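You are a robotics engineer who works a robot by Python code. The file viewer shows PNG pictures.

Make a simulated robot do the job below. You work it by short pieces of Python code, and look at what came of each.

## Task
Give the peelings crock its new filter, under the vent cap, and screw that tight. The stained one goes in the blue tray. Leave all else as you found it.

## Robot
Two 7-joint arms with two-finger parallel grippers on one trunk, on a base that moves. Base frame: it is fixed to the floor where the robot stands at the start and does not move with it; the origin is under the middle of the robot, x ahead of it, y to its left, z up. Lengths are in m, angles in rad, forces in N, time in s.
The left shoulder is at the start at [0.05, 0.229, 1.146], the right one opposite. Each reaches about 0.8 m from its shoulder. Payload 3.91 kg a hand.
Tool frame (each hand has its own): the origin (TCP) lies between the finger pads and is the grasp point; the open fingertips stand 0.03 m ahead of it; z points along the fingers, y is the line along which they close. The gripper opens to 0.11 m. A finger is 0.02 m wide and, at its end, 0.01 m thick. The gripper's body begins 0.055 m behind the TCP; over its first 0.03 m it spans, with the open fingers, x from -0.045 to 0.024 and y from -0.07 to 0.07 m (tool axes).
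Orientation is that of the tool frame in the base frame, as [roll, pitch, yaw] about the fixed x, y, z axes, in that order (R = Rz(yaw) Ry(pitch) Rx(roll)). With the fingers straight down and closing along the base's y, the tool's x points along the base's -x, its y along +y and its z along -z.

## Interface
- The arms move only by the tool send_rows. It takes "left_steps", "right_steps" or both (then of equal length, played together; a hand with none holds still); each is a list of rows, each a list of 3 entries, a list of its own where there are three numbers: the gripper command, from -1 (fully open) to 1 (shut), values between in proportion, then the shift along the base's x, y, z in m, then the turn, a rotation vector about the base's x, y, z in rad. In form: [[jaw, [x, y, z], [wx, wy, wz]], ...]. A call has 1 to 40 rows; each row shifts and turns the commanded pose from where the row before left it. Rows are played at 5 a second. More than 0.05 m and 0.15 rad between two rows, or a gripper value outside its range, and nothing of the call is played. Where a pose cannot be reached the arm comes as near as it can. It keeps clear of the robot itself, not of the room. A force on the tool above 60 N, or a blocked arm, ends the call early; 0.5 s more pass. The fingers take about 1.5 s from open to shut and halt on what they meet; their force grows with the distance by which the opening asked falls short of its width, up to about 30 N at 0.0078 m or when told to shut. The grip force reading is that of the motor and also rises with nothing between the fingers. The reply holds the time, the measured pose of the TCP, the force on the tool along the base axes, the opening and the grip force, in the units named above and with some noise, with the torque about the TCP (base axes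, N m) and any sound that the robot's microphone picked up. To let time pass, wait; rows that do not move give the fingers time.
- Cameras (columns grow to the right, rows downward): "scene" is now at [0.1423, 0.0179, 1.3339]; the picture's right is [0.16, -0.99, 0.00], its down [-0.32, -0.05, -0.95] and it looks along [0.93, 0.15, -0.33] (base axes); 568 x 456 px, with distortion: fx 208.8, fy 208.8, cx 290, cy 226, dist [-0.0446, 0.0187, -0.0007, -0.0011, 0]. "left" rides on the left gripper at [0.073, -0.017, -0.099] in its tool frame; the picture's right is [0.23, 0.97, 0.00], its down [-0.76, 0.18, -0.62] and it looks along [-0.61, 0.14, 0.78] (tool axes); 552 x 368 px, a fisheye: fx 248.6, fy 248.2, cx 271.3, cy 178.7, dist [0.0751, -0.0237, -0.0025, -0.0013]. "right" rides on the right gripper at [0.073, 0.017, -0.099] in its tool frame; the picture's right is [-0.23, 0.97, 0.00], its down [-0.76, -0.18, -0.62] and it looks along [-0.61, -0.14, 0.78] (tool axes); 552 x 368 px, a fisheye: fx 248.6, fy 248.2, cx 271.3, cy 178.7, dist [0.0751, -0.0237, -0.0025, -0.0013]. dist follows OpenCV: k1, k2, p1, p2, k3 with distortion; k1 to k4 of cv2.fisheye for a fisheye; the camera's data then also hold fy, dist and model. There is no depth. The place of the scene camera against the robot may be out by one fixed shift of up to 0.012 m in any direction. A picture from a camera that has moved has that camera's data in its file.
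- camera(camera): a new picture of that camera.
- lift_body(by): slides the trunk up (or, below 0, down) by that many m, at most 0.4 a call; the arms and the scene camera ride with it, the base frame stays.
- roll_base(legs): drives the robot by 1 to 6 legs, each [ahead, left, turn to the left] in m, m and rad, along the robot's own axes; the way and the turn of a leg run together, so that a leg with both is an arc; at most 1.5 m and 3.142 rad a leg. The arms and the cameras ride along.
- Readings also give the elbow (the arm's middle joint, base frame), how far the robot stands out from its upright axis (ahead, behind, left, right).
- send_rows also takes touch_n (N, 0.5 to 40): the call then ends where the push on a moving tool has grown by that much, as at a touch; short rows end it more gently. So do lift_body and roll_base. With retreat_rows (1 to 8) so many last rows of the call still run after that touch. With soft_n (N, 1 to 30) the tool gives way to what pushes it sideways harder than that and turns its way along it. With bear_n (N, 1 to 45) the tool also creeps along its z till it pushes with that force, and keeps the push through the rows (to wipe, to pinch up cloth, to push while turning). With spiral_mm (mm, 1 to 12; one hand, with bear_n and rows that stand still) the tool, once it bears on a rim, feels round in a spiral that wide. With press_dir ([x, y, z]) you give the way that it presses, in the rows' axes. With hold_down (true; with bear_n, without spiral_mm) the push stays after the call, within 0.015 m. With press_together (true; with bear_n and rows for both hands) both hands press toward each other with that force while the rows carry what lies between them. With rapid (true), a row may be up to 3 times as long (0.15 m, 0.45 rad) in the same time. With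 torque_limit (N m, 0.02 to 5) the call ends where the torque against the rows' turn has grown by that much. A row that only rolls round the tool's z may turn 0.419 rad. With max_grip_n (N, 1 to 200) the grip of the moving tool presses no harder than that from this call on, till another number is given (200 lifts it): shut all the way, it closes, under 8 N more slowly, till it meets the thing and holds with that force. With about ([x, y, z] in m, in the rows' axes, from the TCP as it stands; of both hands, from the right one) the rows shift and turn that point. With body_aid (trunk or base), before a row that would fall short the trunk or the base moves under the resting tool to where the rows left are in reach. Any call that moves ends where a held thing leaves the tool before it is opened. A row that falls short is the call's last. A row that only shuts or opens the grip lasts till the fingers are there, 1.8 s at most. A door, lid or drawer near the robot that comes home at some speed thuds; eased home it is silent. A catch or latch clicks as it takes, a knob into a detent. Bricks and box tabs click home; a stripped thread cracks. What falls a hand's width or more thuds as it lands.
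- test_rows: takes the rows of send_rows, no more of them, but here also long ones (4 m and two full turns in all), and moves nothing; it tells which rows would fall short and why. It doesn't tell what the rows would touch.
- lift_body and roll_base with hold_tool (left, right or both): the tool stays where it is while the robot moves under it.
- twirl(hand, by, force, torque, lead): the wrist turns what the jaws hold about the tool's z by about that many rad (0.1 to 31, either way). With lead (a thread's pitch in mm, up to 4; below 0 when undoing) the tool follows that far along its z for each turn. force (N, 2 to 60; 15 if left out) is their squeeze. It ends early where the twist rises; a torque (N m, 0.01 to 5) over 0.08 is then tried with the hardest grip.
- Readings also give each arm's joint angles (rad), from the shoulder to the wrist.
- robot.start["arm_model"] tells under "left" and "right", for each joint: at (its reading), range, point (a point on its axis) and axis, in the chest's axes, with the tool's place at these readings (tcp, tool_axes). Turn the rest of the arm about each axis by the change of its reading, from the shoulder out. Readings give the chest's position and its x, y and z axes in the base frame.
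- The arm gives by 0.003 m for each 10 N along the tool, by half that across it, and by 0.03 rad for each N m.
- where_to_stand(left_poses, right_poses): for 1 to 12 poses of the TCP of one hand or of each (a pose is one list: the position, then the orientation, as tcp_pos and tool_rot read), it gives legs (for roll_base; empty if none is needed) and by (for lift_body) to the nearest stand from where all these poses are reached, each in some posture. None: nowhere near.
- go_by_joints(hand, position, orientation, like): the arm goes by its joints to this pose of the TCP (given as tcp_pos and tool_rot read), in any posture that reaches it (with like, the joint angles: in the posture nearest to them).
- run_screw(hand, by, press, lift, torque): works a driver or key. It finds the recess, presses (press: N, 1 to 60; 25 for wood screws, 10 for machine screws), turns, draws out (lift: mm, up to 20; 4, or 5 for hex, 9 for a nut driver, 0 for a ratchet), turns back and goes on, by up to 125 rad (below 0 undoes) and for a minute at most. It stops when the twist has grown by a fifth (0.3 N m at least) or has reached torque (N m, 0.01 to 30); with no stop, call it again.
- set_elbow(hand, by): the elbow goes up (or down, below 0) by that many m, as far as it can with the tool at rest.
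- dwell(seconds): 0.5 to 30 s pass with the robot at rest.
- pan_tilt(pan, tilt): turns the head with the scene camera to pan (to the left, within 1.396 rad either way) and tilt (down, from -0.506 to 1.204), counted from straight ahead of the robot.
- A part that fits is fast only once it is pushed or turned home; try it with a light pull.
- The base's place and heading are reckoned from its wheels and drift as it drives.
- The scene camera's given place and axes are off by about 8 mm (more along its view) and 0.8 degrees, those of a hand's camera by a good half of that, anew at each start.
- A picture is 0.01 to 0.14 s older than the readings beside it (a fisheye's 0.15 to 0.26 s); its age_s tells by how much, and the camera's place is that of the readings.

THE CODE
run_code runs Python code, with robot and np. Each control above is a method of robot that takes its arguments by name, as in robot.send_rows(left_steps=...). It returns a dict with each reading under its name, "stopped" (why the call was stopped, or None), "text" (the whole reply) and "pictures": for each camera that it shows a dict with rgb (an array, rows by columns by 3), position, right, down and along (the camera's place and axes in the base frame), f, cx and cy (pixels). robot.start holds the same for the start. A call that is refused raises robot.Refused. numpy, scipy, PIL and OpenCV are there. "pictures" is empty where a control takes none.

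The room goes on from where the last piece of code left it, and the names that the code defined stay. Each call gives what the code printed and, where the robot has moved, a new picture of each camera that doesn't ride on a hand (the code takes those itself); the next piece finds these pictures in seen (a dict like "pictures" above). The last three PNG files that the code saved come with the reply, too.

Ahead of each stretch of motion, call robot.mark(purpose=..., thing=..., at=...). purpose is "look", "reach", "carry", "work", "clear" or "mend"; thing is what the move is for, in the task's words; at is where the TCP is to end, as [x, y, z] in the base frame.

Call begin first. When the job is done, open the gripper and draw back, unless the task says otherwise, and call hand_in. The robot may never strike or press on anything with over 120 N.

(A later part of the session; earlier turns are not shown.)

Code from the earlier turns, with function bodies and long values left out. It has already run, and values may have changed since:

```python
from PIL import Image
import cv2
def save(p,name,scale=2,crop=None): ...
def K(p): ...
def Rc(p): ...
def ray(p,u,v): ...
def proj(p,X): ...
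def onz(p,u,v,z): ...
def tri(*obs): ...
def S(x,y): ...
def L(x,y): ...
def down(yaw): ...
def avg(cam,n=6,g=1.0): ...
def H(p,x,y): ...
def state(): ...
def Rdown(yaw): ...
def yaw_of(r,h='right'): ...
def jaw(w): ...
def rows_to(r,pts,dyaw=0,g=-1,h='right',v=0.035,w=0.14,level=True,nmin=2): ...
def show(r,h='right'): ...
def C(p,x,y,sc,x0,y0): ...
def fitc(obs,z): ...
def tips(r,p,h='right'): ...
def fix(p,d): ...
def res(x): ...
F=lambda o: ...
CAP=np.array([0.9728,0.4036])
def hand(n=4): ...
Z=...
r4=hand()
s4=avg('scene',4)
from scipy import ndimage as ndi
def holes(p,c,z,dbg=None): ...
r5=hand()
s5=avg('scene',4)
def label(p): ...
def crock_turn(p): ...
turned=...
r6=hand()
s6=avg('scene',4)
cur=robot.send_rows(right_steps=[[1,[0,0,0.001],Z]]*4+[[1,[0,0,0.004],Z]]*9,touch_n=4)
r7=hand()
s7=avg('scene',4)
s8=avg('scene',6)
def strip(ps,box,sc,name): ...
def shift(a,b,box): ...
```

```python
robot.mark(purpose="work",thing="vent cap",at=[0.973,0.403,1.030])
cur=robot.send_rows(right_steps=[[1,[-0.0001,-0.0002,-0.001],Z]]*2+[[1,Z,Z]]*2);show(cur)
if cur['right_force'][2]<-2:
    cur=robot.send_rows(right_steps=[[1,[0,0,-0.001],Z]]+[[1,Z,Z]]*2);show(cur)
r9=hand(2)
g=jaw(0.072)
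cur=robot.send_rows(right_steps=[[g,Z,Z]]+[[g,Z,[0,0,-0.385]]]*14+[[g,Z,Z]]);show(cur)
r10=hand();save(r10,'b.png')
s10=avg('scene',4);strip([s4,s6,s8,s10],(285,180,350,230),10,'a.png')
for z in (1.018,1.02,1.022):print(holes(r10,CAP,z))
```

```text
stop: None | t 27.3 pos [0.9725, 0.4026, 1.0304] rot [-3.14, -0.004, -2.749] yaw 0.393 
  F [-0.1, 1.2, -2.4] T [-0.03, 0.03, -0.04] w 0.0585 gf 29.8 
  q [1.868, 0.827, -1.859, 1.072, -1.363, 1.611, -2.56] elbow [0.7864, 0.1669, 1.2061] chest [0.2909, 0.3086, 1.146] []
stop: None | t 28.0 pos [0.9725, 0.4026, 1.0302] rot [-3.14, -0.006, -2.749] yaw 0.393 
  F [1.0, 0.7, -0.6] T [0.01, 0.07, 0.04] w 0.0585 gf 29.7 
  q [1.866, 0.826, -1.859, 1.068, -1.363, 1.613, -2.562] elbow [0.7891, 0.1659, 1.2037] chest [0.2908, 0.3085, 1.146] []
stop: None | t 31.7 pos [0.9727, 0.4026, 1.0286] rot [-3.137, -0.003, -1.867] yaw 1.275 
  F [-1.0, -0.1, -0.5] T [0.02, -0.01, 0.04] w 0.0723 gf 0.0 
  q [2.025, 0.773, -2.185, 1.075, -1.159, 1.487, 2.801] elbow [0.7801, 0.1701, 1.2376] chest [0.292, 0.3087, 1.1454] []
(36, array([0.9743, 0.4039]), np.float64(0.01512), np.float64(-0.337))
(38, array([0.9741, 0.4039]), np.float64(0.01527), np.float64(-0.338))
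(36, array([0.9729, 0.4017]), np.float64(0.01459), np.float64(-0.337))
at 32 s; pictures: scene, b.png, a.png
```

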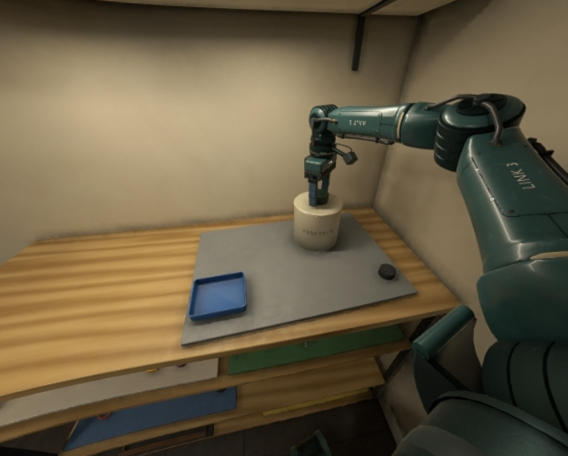

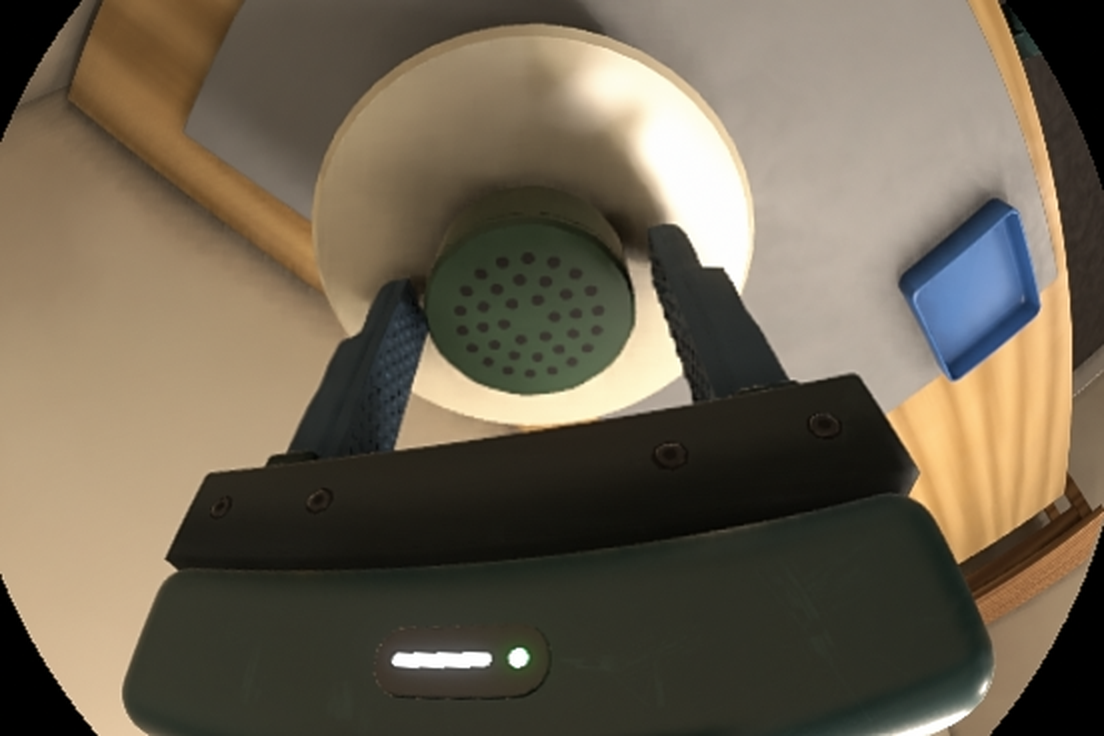

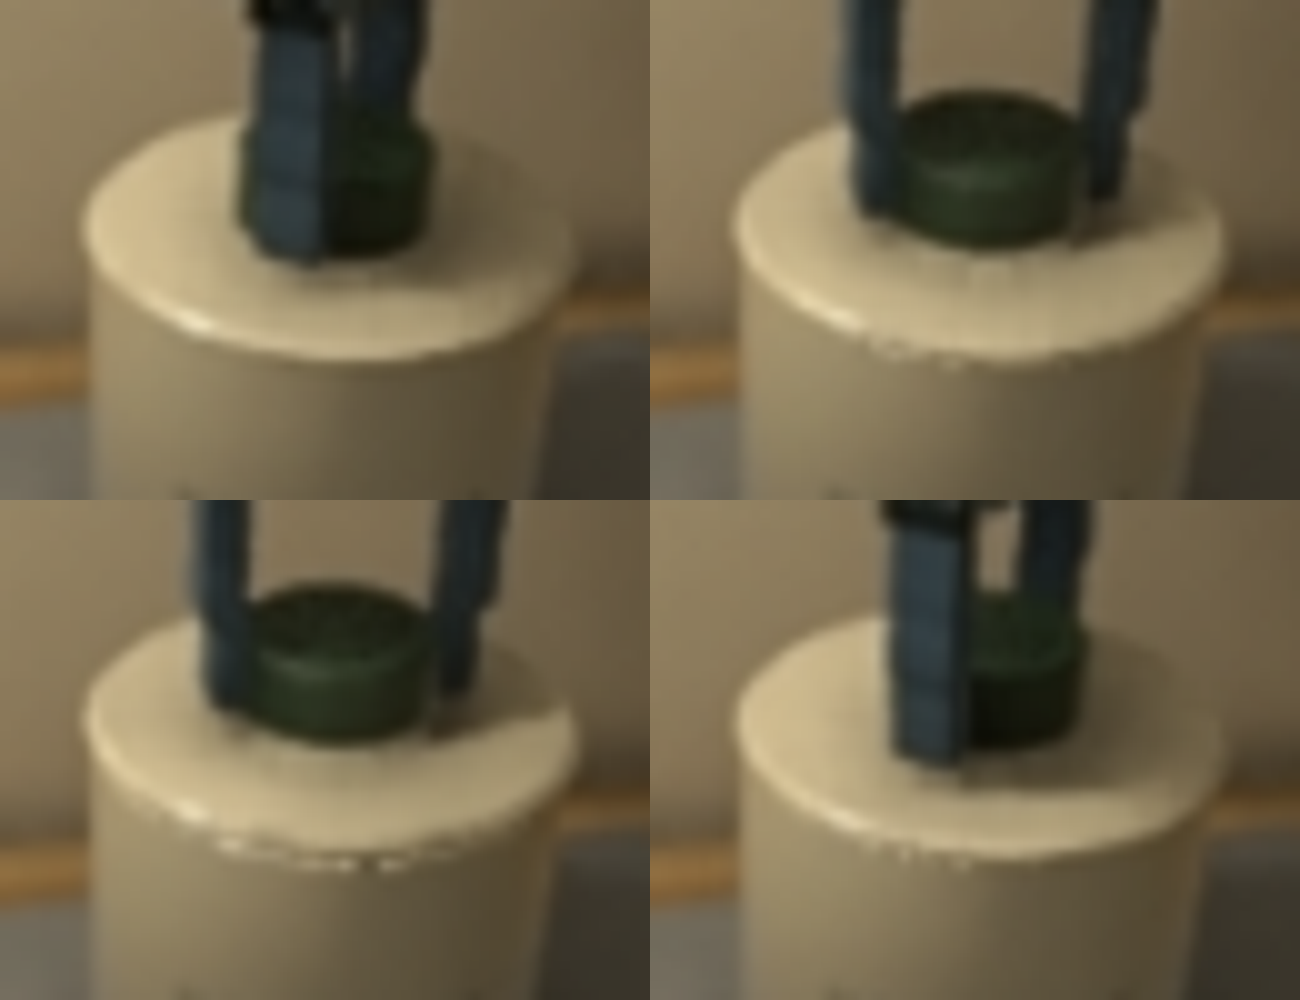

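```python
cur=robot.send_rows(right_steps=[[1,Z,Z]]*2);show(cur)
r11=hand(2)
def lidsize(p):
    G=p['rgb'].astype(float);Y=G[...,0]-G[...,2];Y=ndi.gaussian_filter(Y,(1.5,0.8))
    o=[]
    for v in range(104,124,2):
        d=np.gradient(Y[v]);
        def pk(a,b,s):
            i=a+np.argmax(s*d[a:b]);y0,y1,y2=s*d[i-1:i+2];return i+0.5*(y0-y2)/(y0-2*y1+y2)
        o.append((pk(150,172,1),pk(362,384,-1)))
    o=np.median(o,0);return o.round(1),round(o[1]-o[0],1)
print([lidsize(p) for p in (r4,r5,r6,r7,r9,r11)])
seg=[]
for k in range(3):
    f=np.array(cur['right_force']);n=7;da=0.265
    corr=np.clip(f*np.array([1e-4,1e-4,2e-4]),-0.001,0.001)*(np.abs(f)>1.5)
    step=(corr/n+[0,0,0.003*da/(2*np.pi)]).tolist()
    cur=robot.send_rows(right_steps=[[1,step,[0,0,da]]]*n,torque_limit=0.8);show(cur);turned+=n*da
    ct=crock_turn(avg('scene',2));seg.append(hand(2));print(turned,ct,lidsize(seg[-1]))
    if cur['stopped'] or abs(ct[0])>0.08 or np.linalg.norm(cur['right_force'])>15: break
r12=hand();save(r12,'b.png')
s12=avg('scene',4);strip([s4,s6,s10,s12],(285,180,350,230),10,'a.png')
```

```text
stop: None | t 32.6 pos [0.9736, 0.4026, 1.0291] rot [-3.138, -0.005, -1.861] yaw 1.281 
  F [-0.5, 0.2, -1.4] T [-0.03, -0.03, -0.02] w 0.0585 gf 30.2 
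  q [2.026, 0.777, -2.183, 1.079, -1.161, 1.487, 2.801] elbow [0.7795, 0.1725, 1.2366] chest [0.2919, 0.3087, 1.1455] []
[(array([154.5, 379.2]), np.float64(224.7)), (array([162. , 378.9]), np.float64(216.9)), (array([155.7, 377.1]), np.float64(221.3)), (array([155.9, 377.1]), np.float64(221.2)), (array([155.9, 376.9]), np.float64(221.1)), (array([155.5, 378.2]), np.float64(222.7))]
stop: None | t 34.5 pos [0.9734, 0.4024, 1.0307] rot [-3.139, -0.005, -0.001] yaw 3.141 
  F [0.6, 0.2, -0.1] T [0.02, -0.02, -0.05] w 0.0585 gf 30.2 
  q [1.95, 0.808, -2.023, 1.077, -1.262, 1.541, 0.96] elbow [0.7835, 0.1662, 1.2202] chest [0.292, 0.3087, 1.1457] []
7.195 (np.float64(0.0), np.float64(0.94)) (array([155.7, 376.8]), np.float64(221.1))
stop: None | t 36.2 pos [0.9716, 0.4033, 1.0307] rot [-3.139, -0.004, 1.851] yaw -1.291 
  F [0.1, 1.7, 1.5] T [-0.05, 0.22, -0.02] w 0.0585 gf 29.7 
  q [1.906, 0.82, -1.934, 1.075, -1.314, 1.58, -0.885] elbow [0.7888, 0.1663, 1.2123] chest [0.2908, 0.3088, 1.1461] []
9.05 (np.float64(0.0), np.float64(0.96)) (array([156.1, 376.7]), np.float64(220.6))
stop: None | t 38.0 pos [0.9716, 0.4032, 1.0317] rot [3.141, -0.003, -2.577] yaw 0.565 
  F [-3.7, -1.1, 0.0] T [-0.06, -0.03, -0.02] w 0.0585 gf 29.5 
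  q [1.852, 0.827, -1.827, 1.066, -1.381, 1.625, -2.735] elbow [0.7879, 0.167, 1.2003] chest [0.2905, 0.3086, 1.1459] []
10.905000000000001 (np.float64(0.0), np.float64(0.99)) (array([157.2, 376.9]), np.float64(219.8))
at 38 s; pictures: scene, b.png, a.png
```

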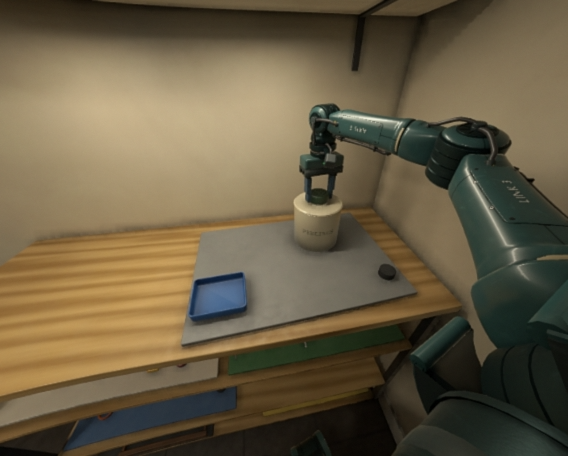

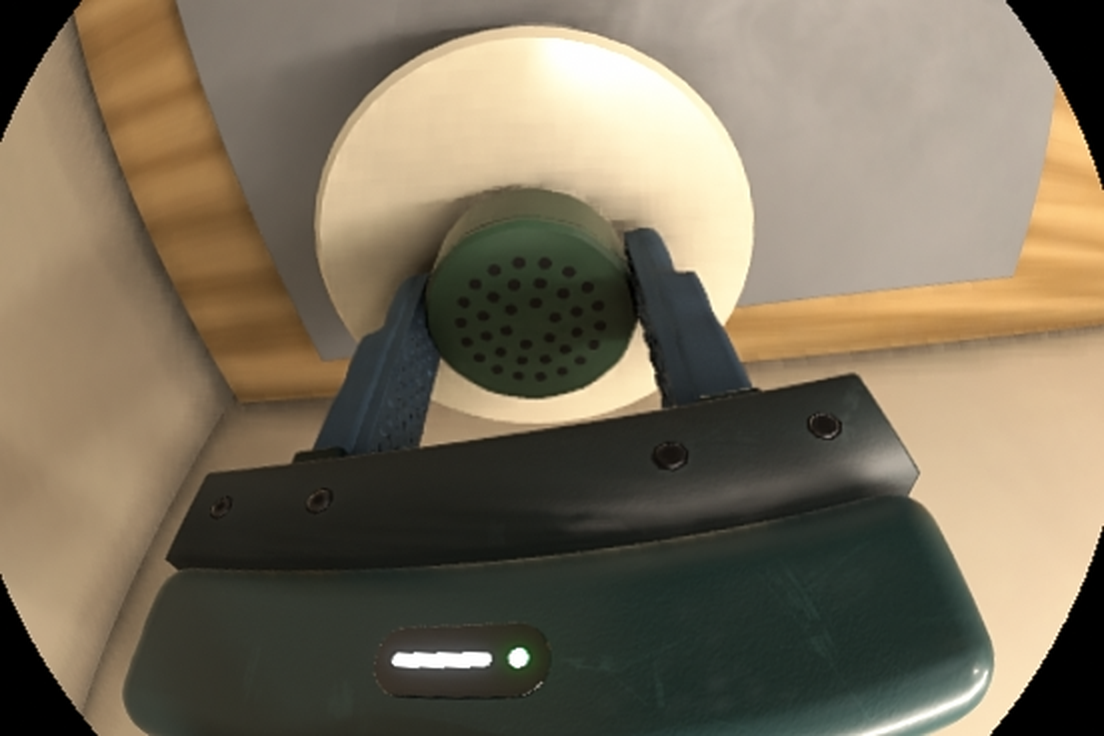

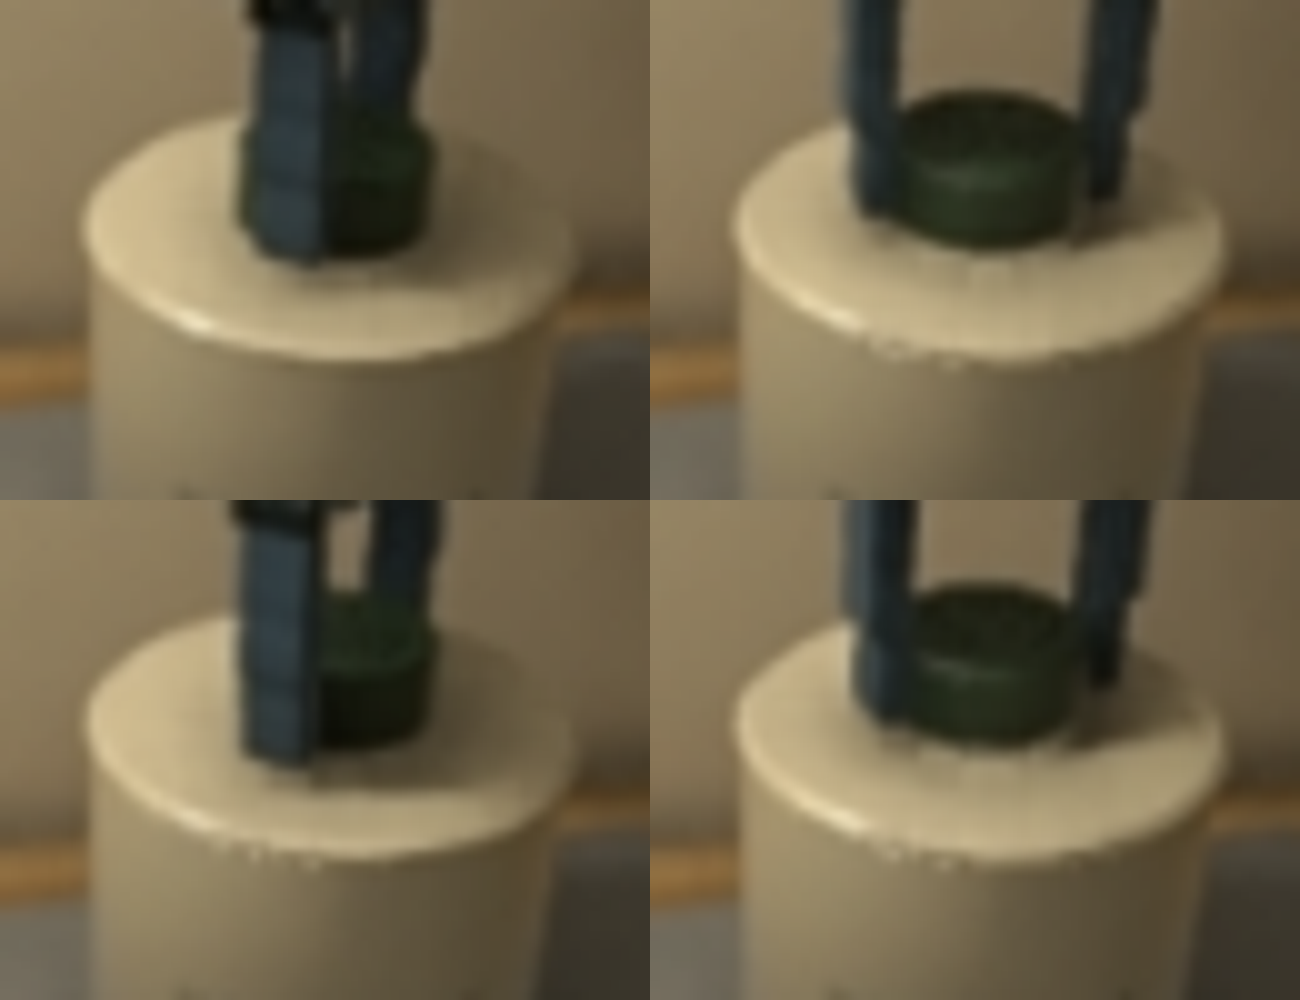

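```python
OFF=dict(cur)
robot.mark(purpose="carry",thing="vent cap",at=[0.972,0.403,1.07])
cur=robot.send_rows(right_steps=[[1,[-0.0001,0,0.0015],Z]]*4+[[1,Z,Z]]*2,touch_n=3.5);show(cur)
r13=hand(2);print(lidsize(r13))
if cur['stopped'] is None and cur['right_force'][2]>-2:
    cur=robot.send_rows(right_steps=[[1,[0,0,0.005],Z]]*7,touch_n=3.5);show(cur)
r13=hand();save(r13,'b.png')
s13=avg('scene',4);save(s13,'a.png',8,(275,150,375,265))
```

```text
stop: stopped in row 3 (right hand): the force on the tool changed by as much as was asked; the commanded pose now lies on the row's line, as far along as the tool got | t 39.2 pos [0.9717, 0.4036, 1.0315] rot [-3.14, -0.002, -2.577] yaw 0.565 
  F [-1.0, -0.2, -2.1] T [-0.08, -0.07, 0.02] w 0.0585 gf 29.4 
  q [1.852, 0.827, -1.827, 1.068, -1.384, 1.625, -2.731] elbow [0.7879, 0.167, 1.2003] chest [0.291, 0.3085, 1.1459] []
(array([157.1, 376.6]), np.float64(219.5))
at 39 s; pictures: scene, b.png, a.png
```

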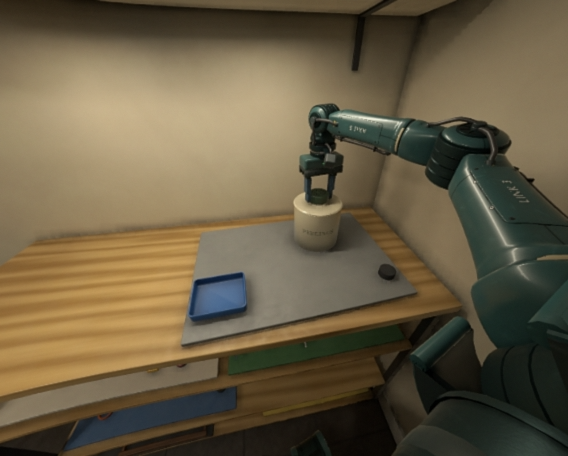

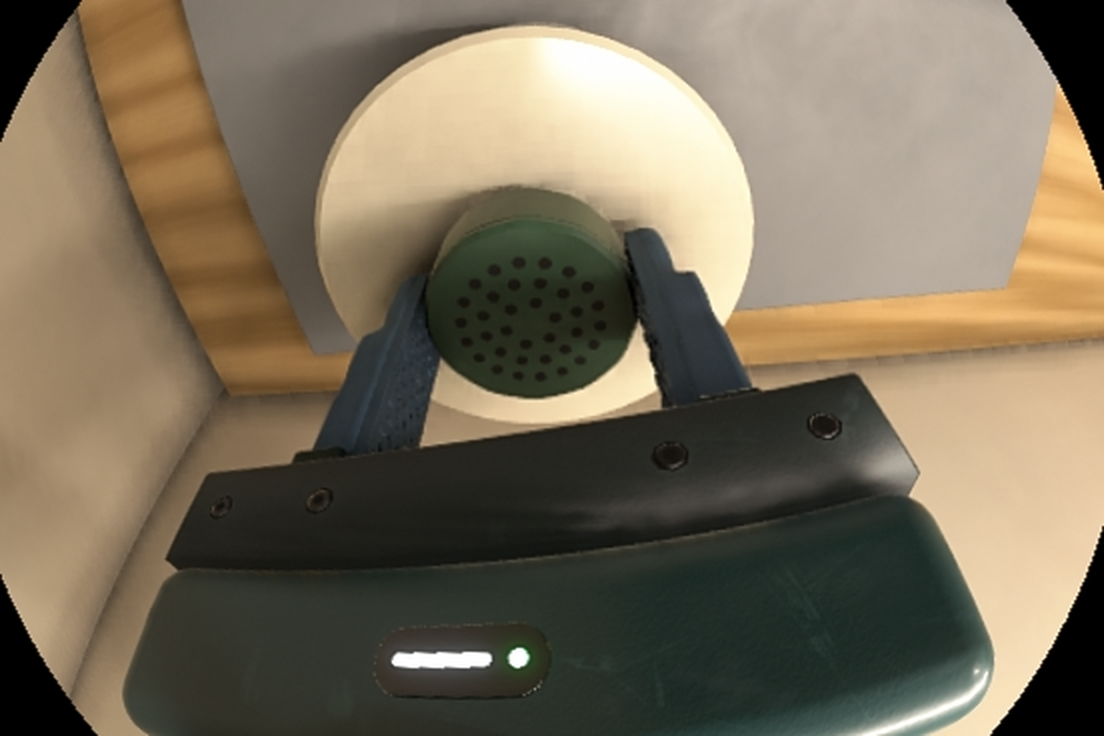

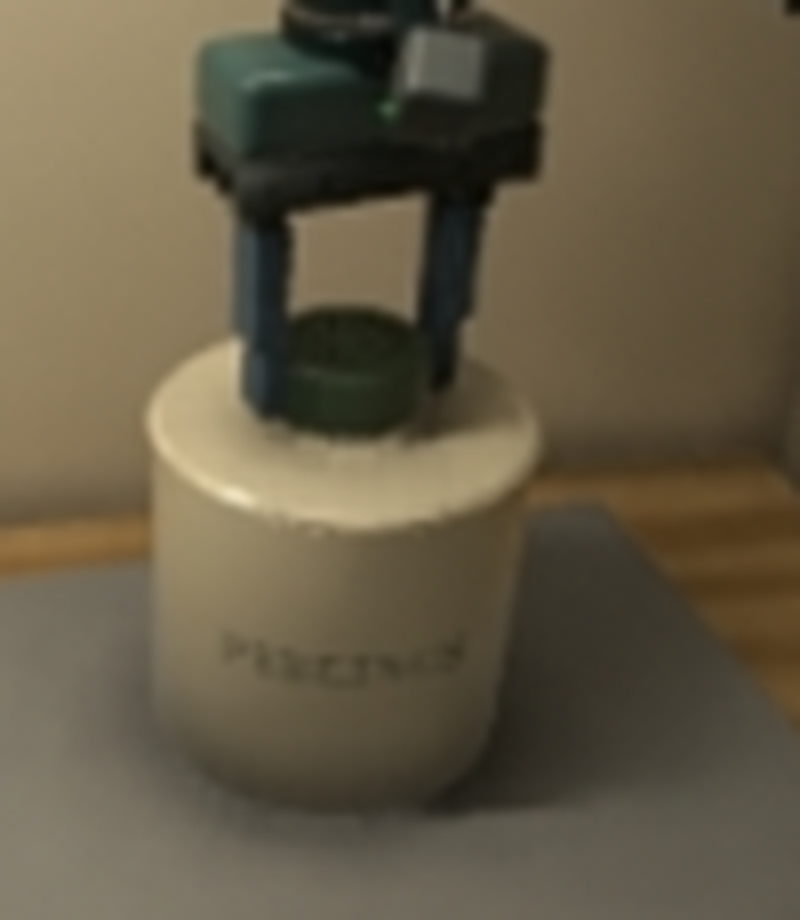

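```python
for i in range(2):
    cur=robot.dwell(seconds=0.6);show(cur)
print(cur['text'][-500:])
print(lidsize(hand(3)))
```

```text
stop: None | t 39.8 pos [0.9717, 0.4036, 1.0316] rot [-3.14, -0.002, -2.577] yaw 0.565 
  F [-1.6, 0.4, -2.2] T [-0.07, -0.09, 0.02] w 0.0585 gf 29.4 
  q [1.852, 0.827, -1.827, 1.068, -1.384, 1.625, -2.731] elbow [0.7879, 0.167, 1.2003] chest [0.2909, 0.3086, 1.1459] []
stop: None | t 40.4 pos [0.9717, 0.4036, 1.0315] rot [-3.14, -0.002, -2.577] yaw 0.565 
  F [-0.9, 0.2, -1.7] T [-0.04, -0.06, 0.01] w 0.0585 gf 30.0 
  q [1.852, 0.827, -1.827, 1.068, -1.384, 1.625, -2.731] elbow [0.7879, 0.167, 1.2003] chest [0.2909, 0.3086, 1.1459] []
9, -1.84]
right_ft_torque: [-0.04, -0.06, 0.01]
right_gripper_width: 0.0585
right_grasp_force: 30.0
right_joint angles: [1.852, 0.827, -1.827, 1.068, -1.384, 1.625, -2.731]
right_elbow: [0.7879, 0.167, 1.2003]
trunk travel left (down, up): [-0.366, 0.137]
robot x, y, heading: [0.2912, 0.3105, 0.753]
stands out: [0.61, 0.295, 0.527, 0.509]
chest position: [0.2909, 0.3086, 1.1459]
chest axes: [[0.7302, 0.6832, -0.0002], [-0.6832, 0.7302, 0.0], [0.0001, 0.0001, 1.0]]
head pan, tilt: [-0.501, 0.618]
(array([157.1, 377.1]), np.float64(219.9))
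at 40 s; pictures: scene
```

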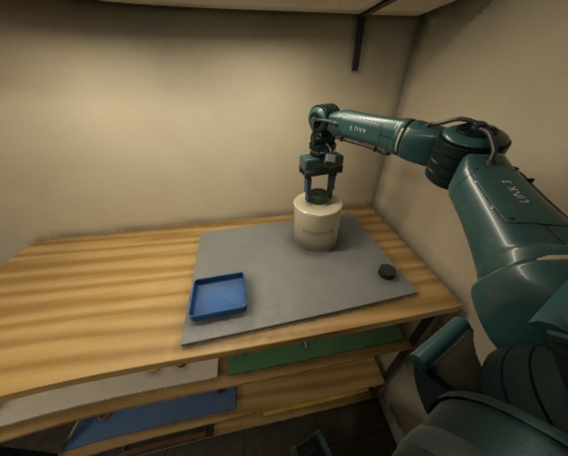

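```python
cur=robot.send_rows(right_steps=[[1,[-0.0001,0,0.0012],[0,0,0.035]]]*4+[[1,Z,Z]]*3,touch_n=7);show(cur)
r14=hand();print(lidsize(r14));save(r14,'b.png')
s14=avg('scene',4);strip([s4,s8,s13,s14],(285,180,350,230),10,'a.png')
```

```text
stop: None | t 41.9 pos [0.9731, 0.4033, 1.0362] rot [-3.141, -0.008, -2.443] yaw 0.699 
  F [-0.6, 0.9, -3.4] T [-0.03, 0.0, 0.03] w 0.0585 gf 30.3 
  q [1.854, 0.826, -1.815, 1.063, -1.386, 1.639, -2.868] elbow [0.7907, 0.1669, 1.2048] chest [0.2912, 0.3085, 1.1459] []
(array([157.1, 376.8]), np.float64(219.7))
at 42 s; pictures: scene, b.png, a.png
```

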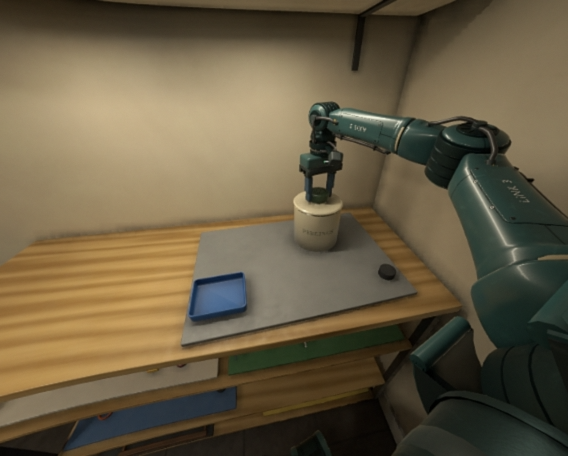

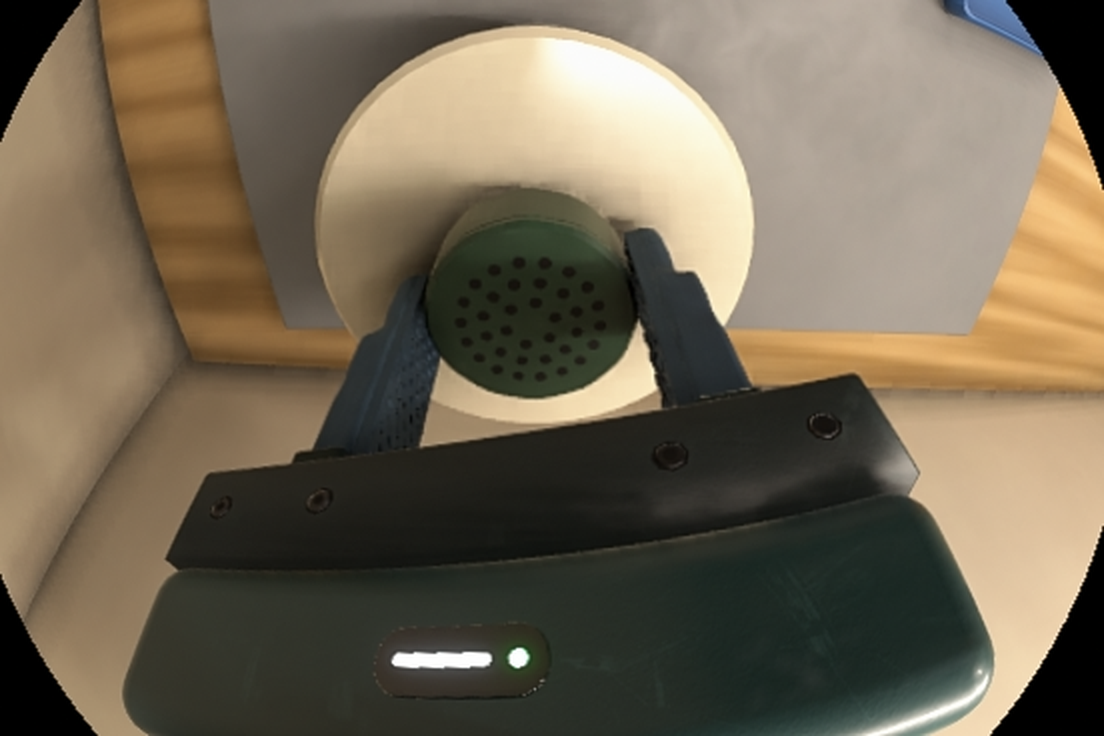

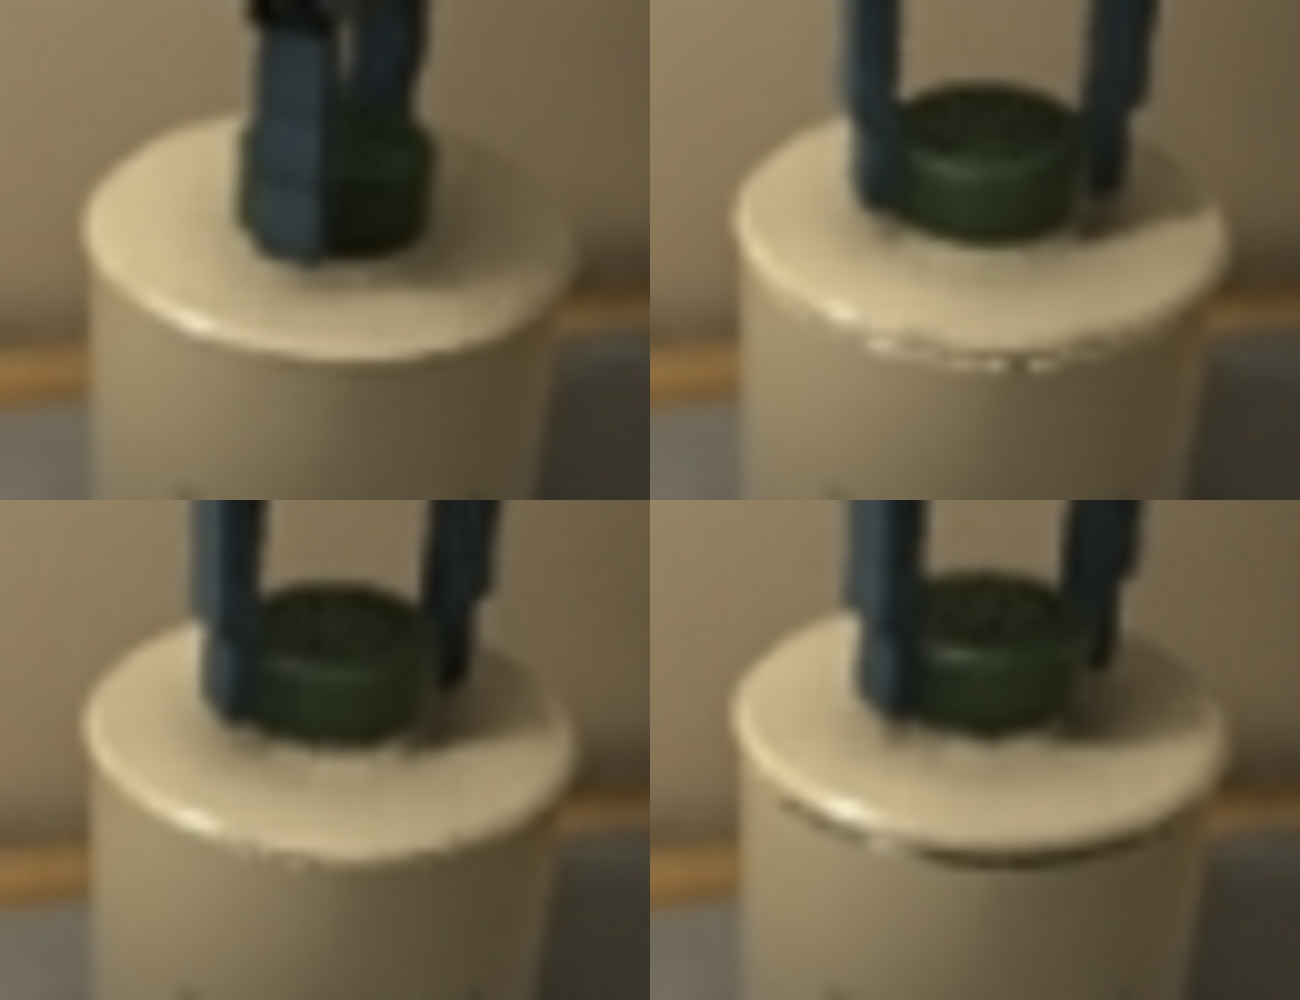

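```python
robot.mark(purpose="work",thing="vent cap",at=[0.9725,0.403,1.034])
cur=robot.send_rows(right_steps=[[1,[0.0001,0,-0.0015],Z]]*4+[[1,Z,Z]]*2);show(cur)
if cur['right_force'][2]<-2:
    cur=robot.send_rows(right_steps=[[1,[0,0,-0.001],Z]]+[[1,Z,Z]]*2);show(cur)
cur=robot.send_rows(right_steps=[[g,Z,Z]]+[[g,[0,0,0.0001],[0,0,-0.4]]]*14+[[g,Z,Z]]+[[1,Z,Z]]*2);show(cur)
r15=hand(2);print(lidsize(r15));s15=avg('scene',4)
for k in range(3):
    f=np.array(cur['right_force']);n=7;da=0.26
    corr=np.clip(f*np.array([1e-4,1e-4,2e-4]),-0.001,0.001)*(np.abs(f)>1.5)
    step=(corr/n+[0,0,0.003*da/(2*np.pi)]).tolist()
    cur=robot.send_rows(right_steps=[[1,step,[0,0,da]]]*n,torque_limit=0.8);show(cur);turned+=n*da
    ct=crock_turn(avg('scene',2));seg.append(hand(2));print(turned,ct,lidsize(seg[-1]))
    if cur['stopped'] or abs(ct[0])>0.08 or np.linalg.norm(cur['right_force'])>15: break
r16=hand();save(r16,'b.png')
s16=avg('scene',4);strip([s4,s13,s15,s16],(285,180,350,230),10,'a.png')
```

```text
stop: None | t 43.2 pos [0.973, 0.4046, 1.0326] rot [-3.138, -0.004, -2.445] yaw 0.697 
  F [-1.4, 0.4, -1.2] T [-0.04, -0.11, 0.0] w 0.0585 gf 29.5 
  q [1.847, 0.827, -1.817, 1.068, -1.391, 1.628, -2.862] elbow [0.789, 0.1663, 1.2036] chest [0.2907, 0.3085, 1.146] []
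stop: None | t 47.8 pos [0.9731, 0.4027, 1.0335] rot [3.14, -0.004, -1.761] yaw 1.381 
  F [-0.2, -0.4, -0.1] T [0.01, 0.0, -0.01] w 0.0585 gf 29.6 
  q [1.991, 0.787, -2.105, 1.066, -1.204, 1.525, 2.704] elbow [0.7825, 0.1696, 1.2292] chest [0.2908, 0.3085, 1.146] []
(array([158. , 376.1]), np.float64(218.1))
stop: None | t 49.6 pos [0.9732, 0.4015, 1.0337] rot [3.141, -0.004, 0.06] yaw -3.082 
  F [0.2, 1.5, 0.4] T [0.02, 0.0, -0.01] w 0.0585 gf 30.1 
  q [1.929, 0.813, -1.969, 1.075, -1.299, 1.573, 0.904] elbow [0.7872, 0.1667, 1.2191] chest [0.2908, 0.3087, 1.146] []
12.725000000000001 (np.float64(0.0), np.float64(0.97)) (array([157.7, 374.4]), np.float64(216.7))
stop: None | t 51.5 pos [0.9718, 0.4034, 1.0357] rot [3.14, -0.003, 1.885] yaw -1.257 
  F [-0.8, 2.2, -0.3] T [0.02, 0.04, -0.04] w 0.0585 gf 29.6 
  q [1.895, 0.827, -1.897, 1.079, -1.339, 1.597, -0.915] elbow [0.7883, 0.1643, 1.2118] chest [0.2908, 0.3087, 1.1463] []
14.545000000000002 (np.float64(0.0), np.float64(0.96)) (array([157.8, 374.1]), np.float64(216.3))
stop: None | t 53.2 pos [0.9734, 0.4008, 1.035] rot [3.138, -0.009, -2.576] yaw 0.566 
  F [-2.2, -0.1, -0.5] T [0.03, 0.06, 0.01] w 0.0585 gf 30.2 
  q [1.845, 0.827, -1.803, 1.059, -1.389, 1.642, -2.738] elbow [0.7864, 0.1661, 1.2032] chest [0.2906, 0.3084, 1.1464] []
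16.365000000000002 (np.float64(0.0), np.float64(0.95)) (array([159. , 374.7]), np.float64(215.6))
at 53 s; pictures: scene, b.png, a.png
```

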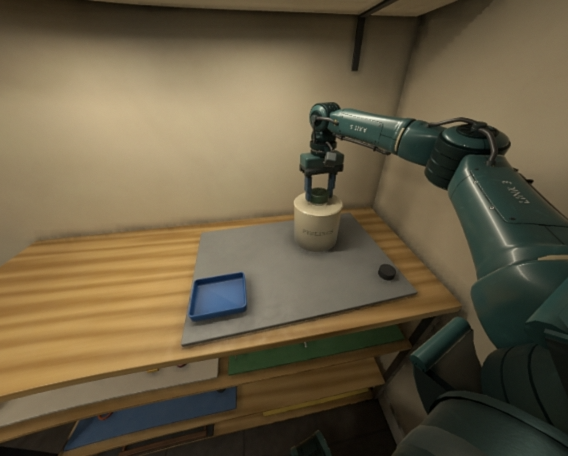

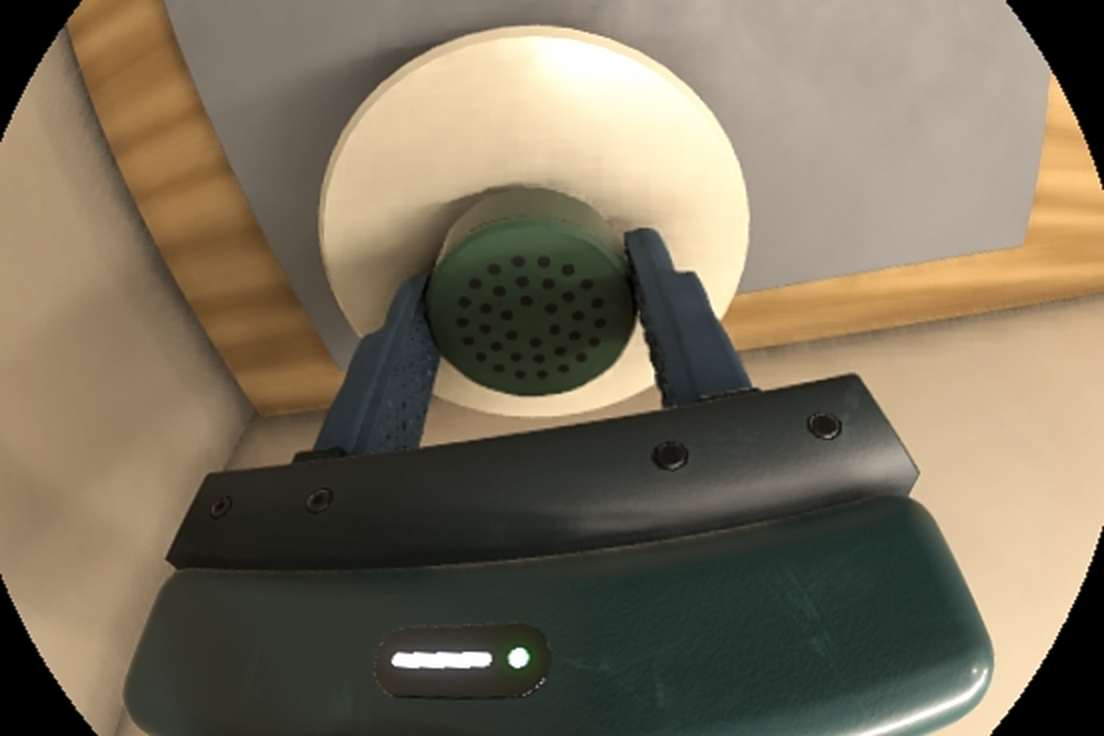

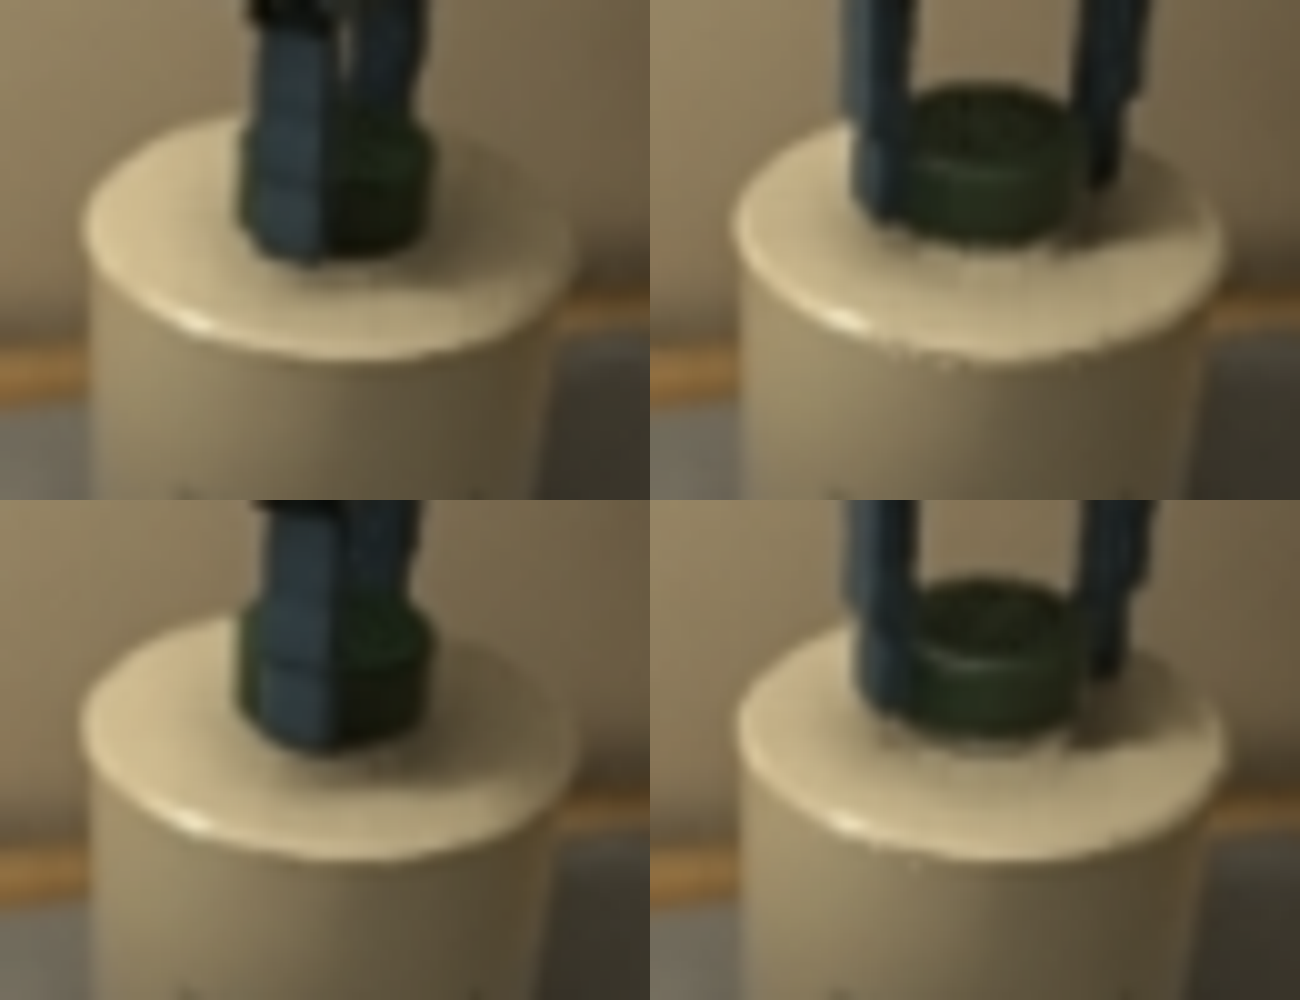

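```python
OFF=dict(cur)
robot.mark(purpose="carry",thing="vent cap",at=[0.9728,0.402,1.075])
cur=robot.send_rows(right_steps=[[1,[-0.0001,0,0.001],[0,0,0.03]]]*4+[[1,Z,Z]]*2,touch_n=4);show(cur)
r17=hand(2);ls=lidsize(r17);print(ls)
if cur['stopped'] is None and cur['right_force'][2]>-1.8:
    cur=robot.send_rows(right_steps=[[1,[0,0,0.005],Z]]*7+[[1,Z,Z]],touch_n=3);show(cur)
r17=hand();save(r17,'b.png')
s17=avg('scene',4);save(s17,'a.png',8,(275,150,375,265))
```

```text
stop: None | t 54.6 pos [0.9725, 0.4027, 1.0397] rot [3.137, -0.002, -2.458] yaw 0.684 
  F [-0.1, 0.2, 0.0] T [0.03, 0.01, -0.03] w 0.0585 gf 29.9 
  q [1.848, 0.829, -1.794, 1.065, -1.398, 1.648, -2.85] elbow [0.7893, 0.1646, 1.2016] chest [0.2909, 0.3085, 1.1464] []
(array([159.8, 372.8]), np.float64(213.0))
stop: None | t 56.5 pos [0.9714, 0.4013, 1.0742] rot [3.137, -0.002, -2.458] yaw 0.684 
  F [0.6, -0.1, 0.1] T [0.02, -0.02, -0.01] w 0.0585 gf 29.6 
  q [1.901, 0.806, -1.775, 1.023, -1.395, 1.719, -2.866] elbow [0.7892, 0.1688, 1.2177] chest [0.2909, 0.3085, 1.1464] []
at 57 s; pictures: scene, b.png, a.png
```

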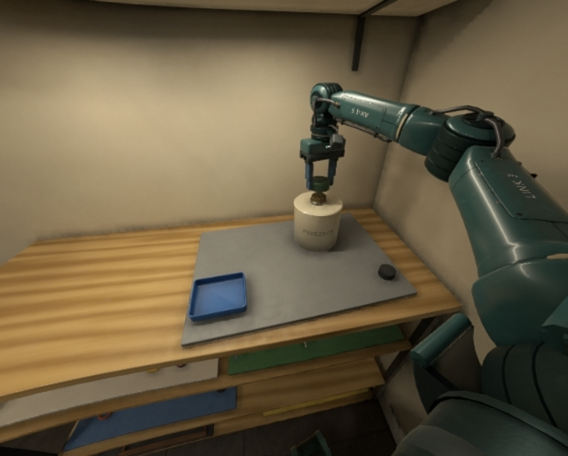

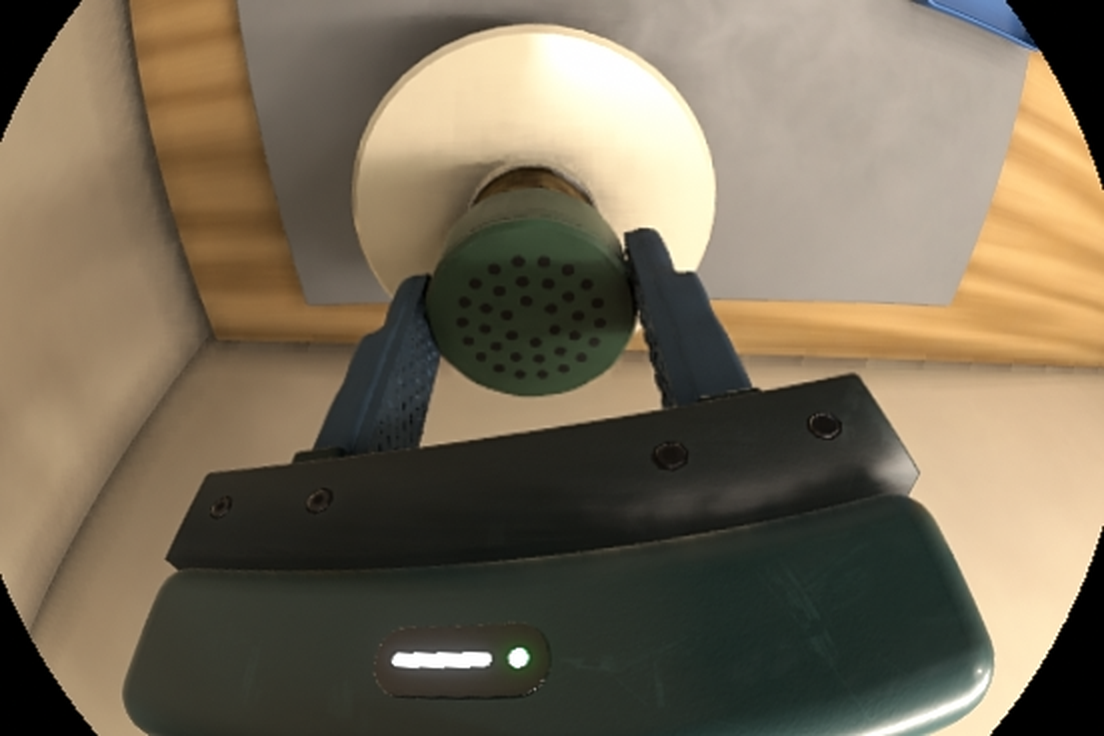

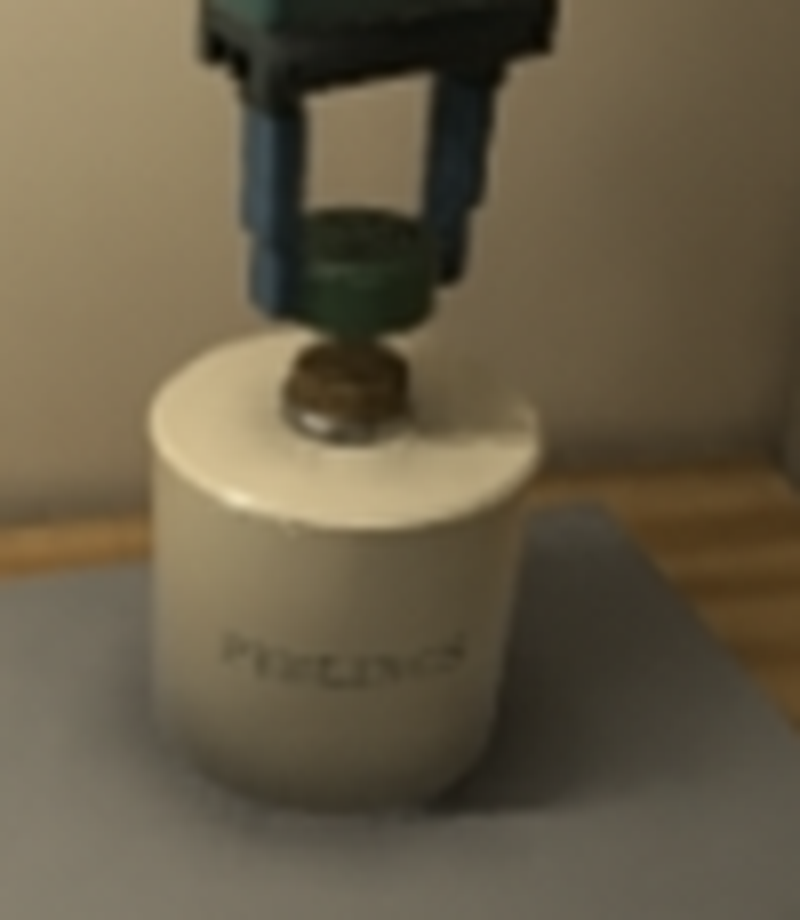

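```python
PARK=np.array([0.86,0.57])
robot.mark(purpose="carry",thing="vent cap",at=[0.86,0.57,0.88])
rows=rows_to(cur,[[0.90,0.51,1.07],[0.865,0.563,0.99],[*PARK,0.897]],dyaw=-0.2,g=1,v=0.035)
print(robot.test_rows(right_steps=rows+[[1,[0,0,-0.02],Z]])['text'])
cur=robot.send_rows(right_steps=rows);show(cur)
if cur['stopped'] is None:
    cur=robot.send_rows(right_steps=[[1,[0,0,-0.003],Z]]*10,touch_n=3);show(cur)
r18=hand();save(r18,'b.png')
s18=avg('scene',6);save(s18,'a.png',14,(285,175,355,230))
```

```text
every row is in reach
stop: None | t 59.4 pos [0.8637, 0.5723, 0.8953] rot [-3.138, -0.001, -2.656] yaw 0.486 
  F [0.0, -0.1, -0.1] T [0.0, 0.02, -0.03] w 0.0585 gf 30.0 
  q [1.592, 0.431, -1.85, 1.019, -1.412, 1.356, -2.306] elbow [0.7729, 0.2953, 1.1443] chest [0.2908, 0.3085, 1.1464] []
stop: stopped in row 6 (right hand): the force on the tool changed by as much as was asked; the commanded pose now lies on the row's line, as far along as the tool got | t 61.1 pos [0.8623, 0.5731, 0.8862] rot [-3.138, -0.001, -2.656] yaw 0.486 
  F [0.0, 0.0, 0.4] T [0.0, 0.0, 0.01] w 0.0585 gf 29.9 
  q [1.576, 0.426, -1.852, 1.014, -1.419, 1.34, -2.304] elbow [0.7729, 0.2945, 1.1412] chest [0.2908, 0.3084, 1.1463] []
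at 61 s; pictures: scene, b.png, a.png
```

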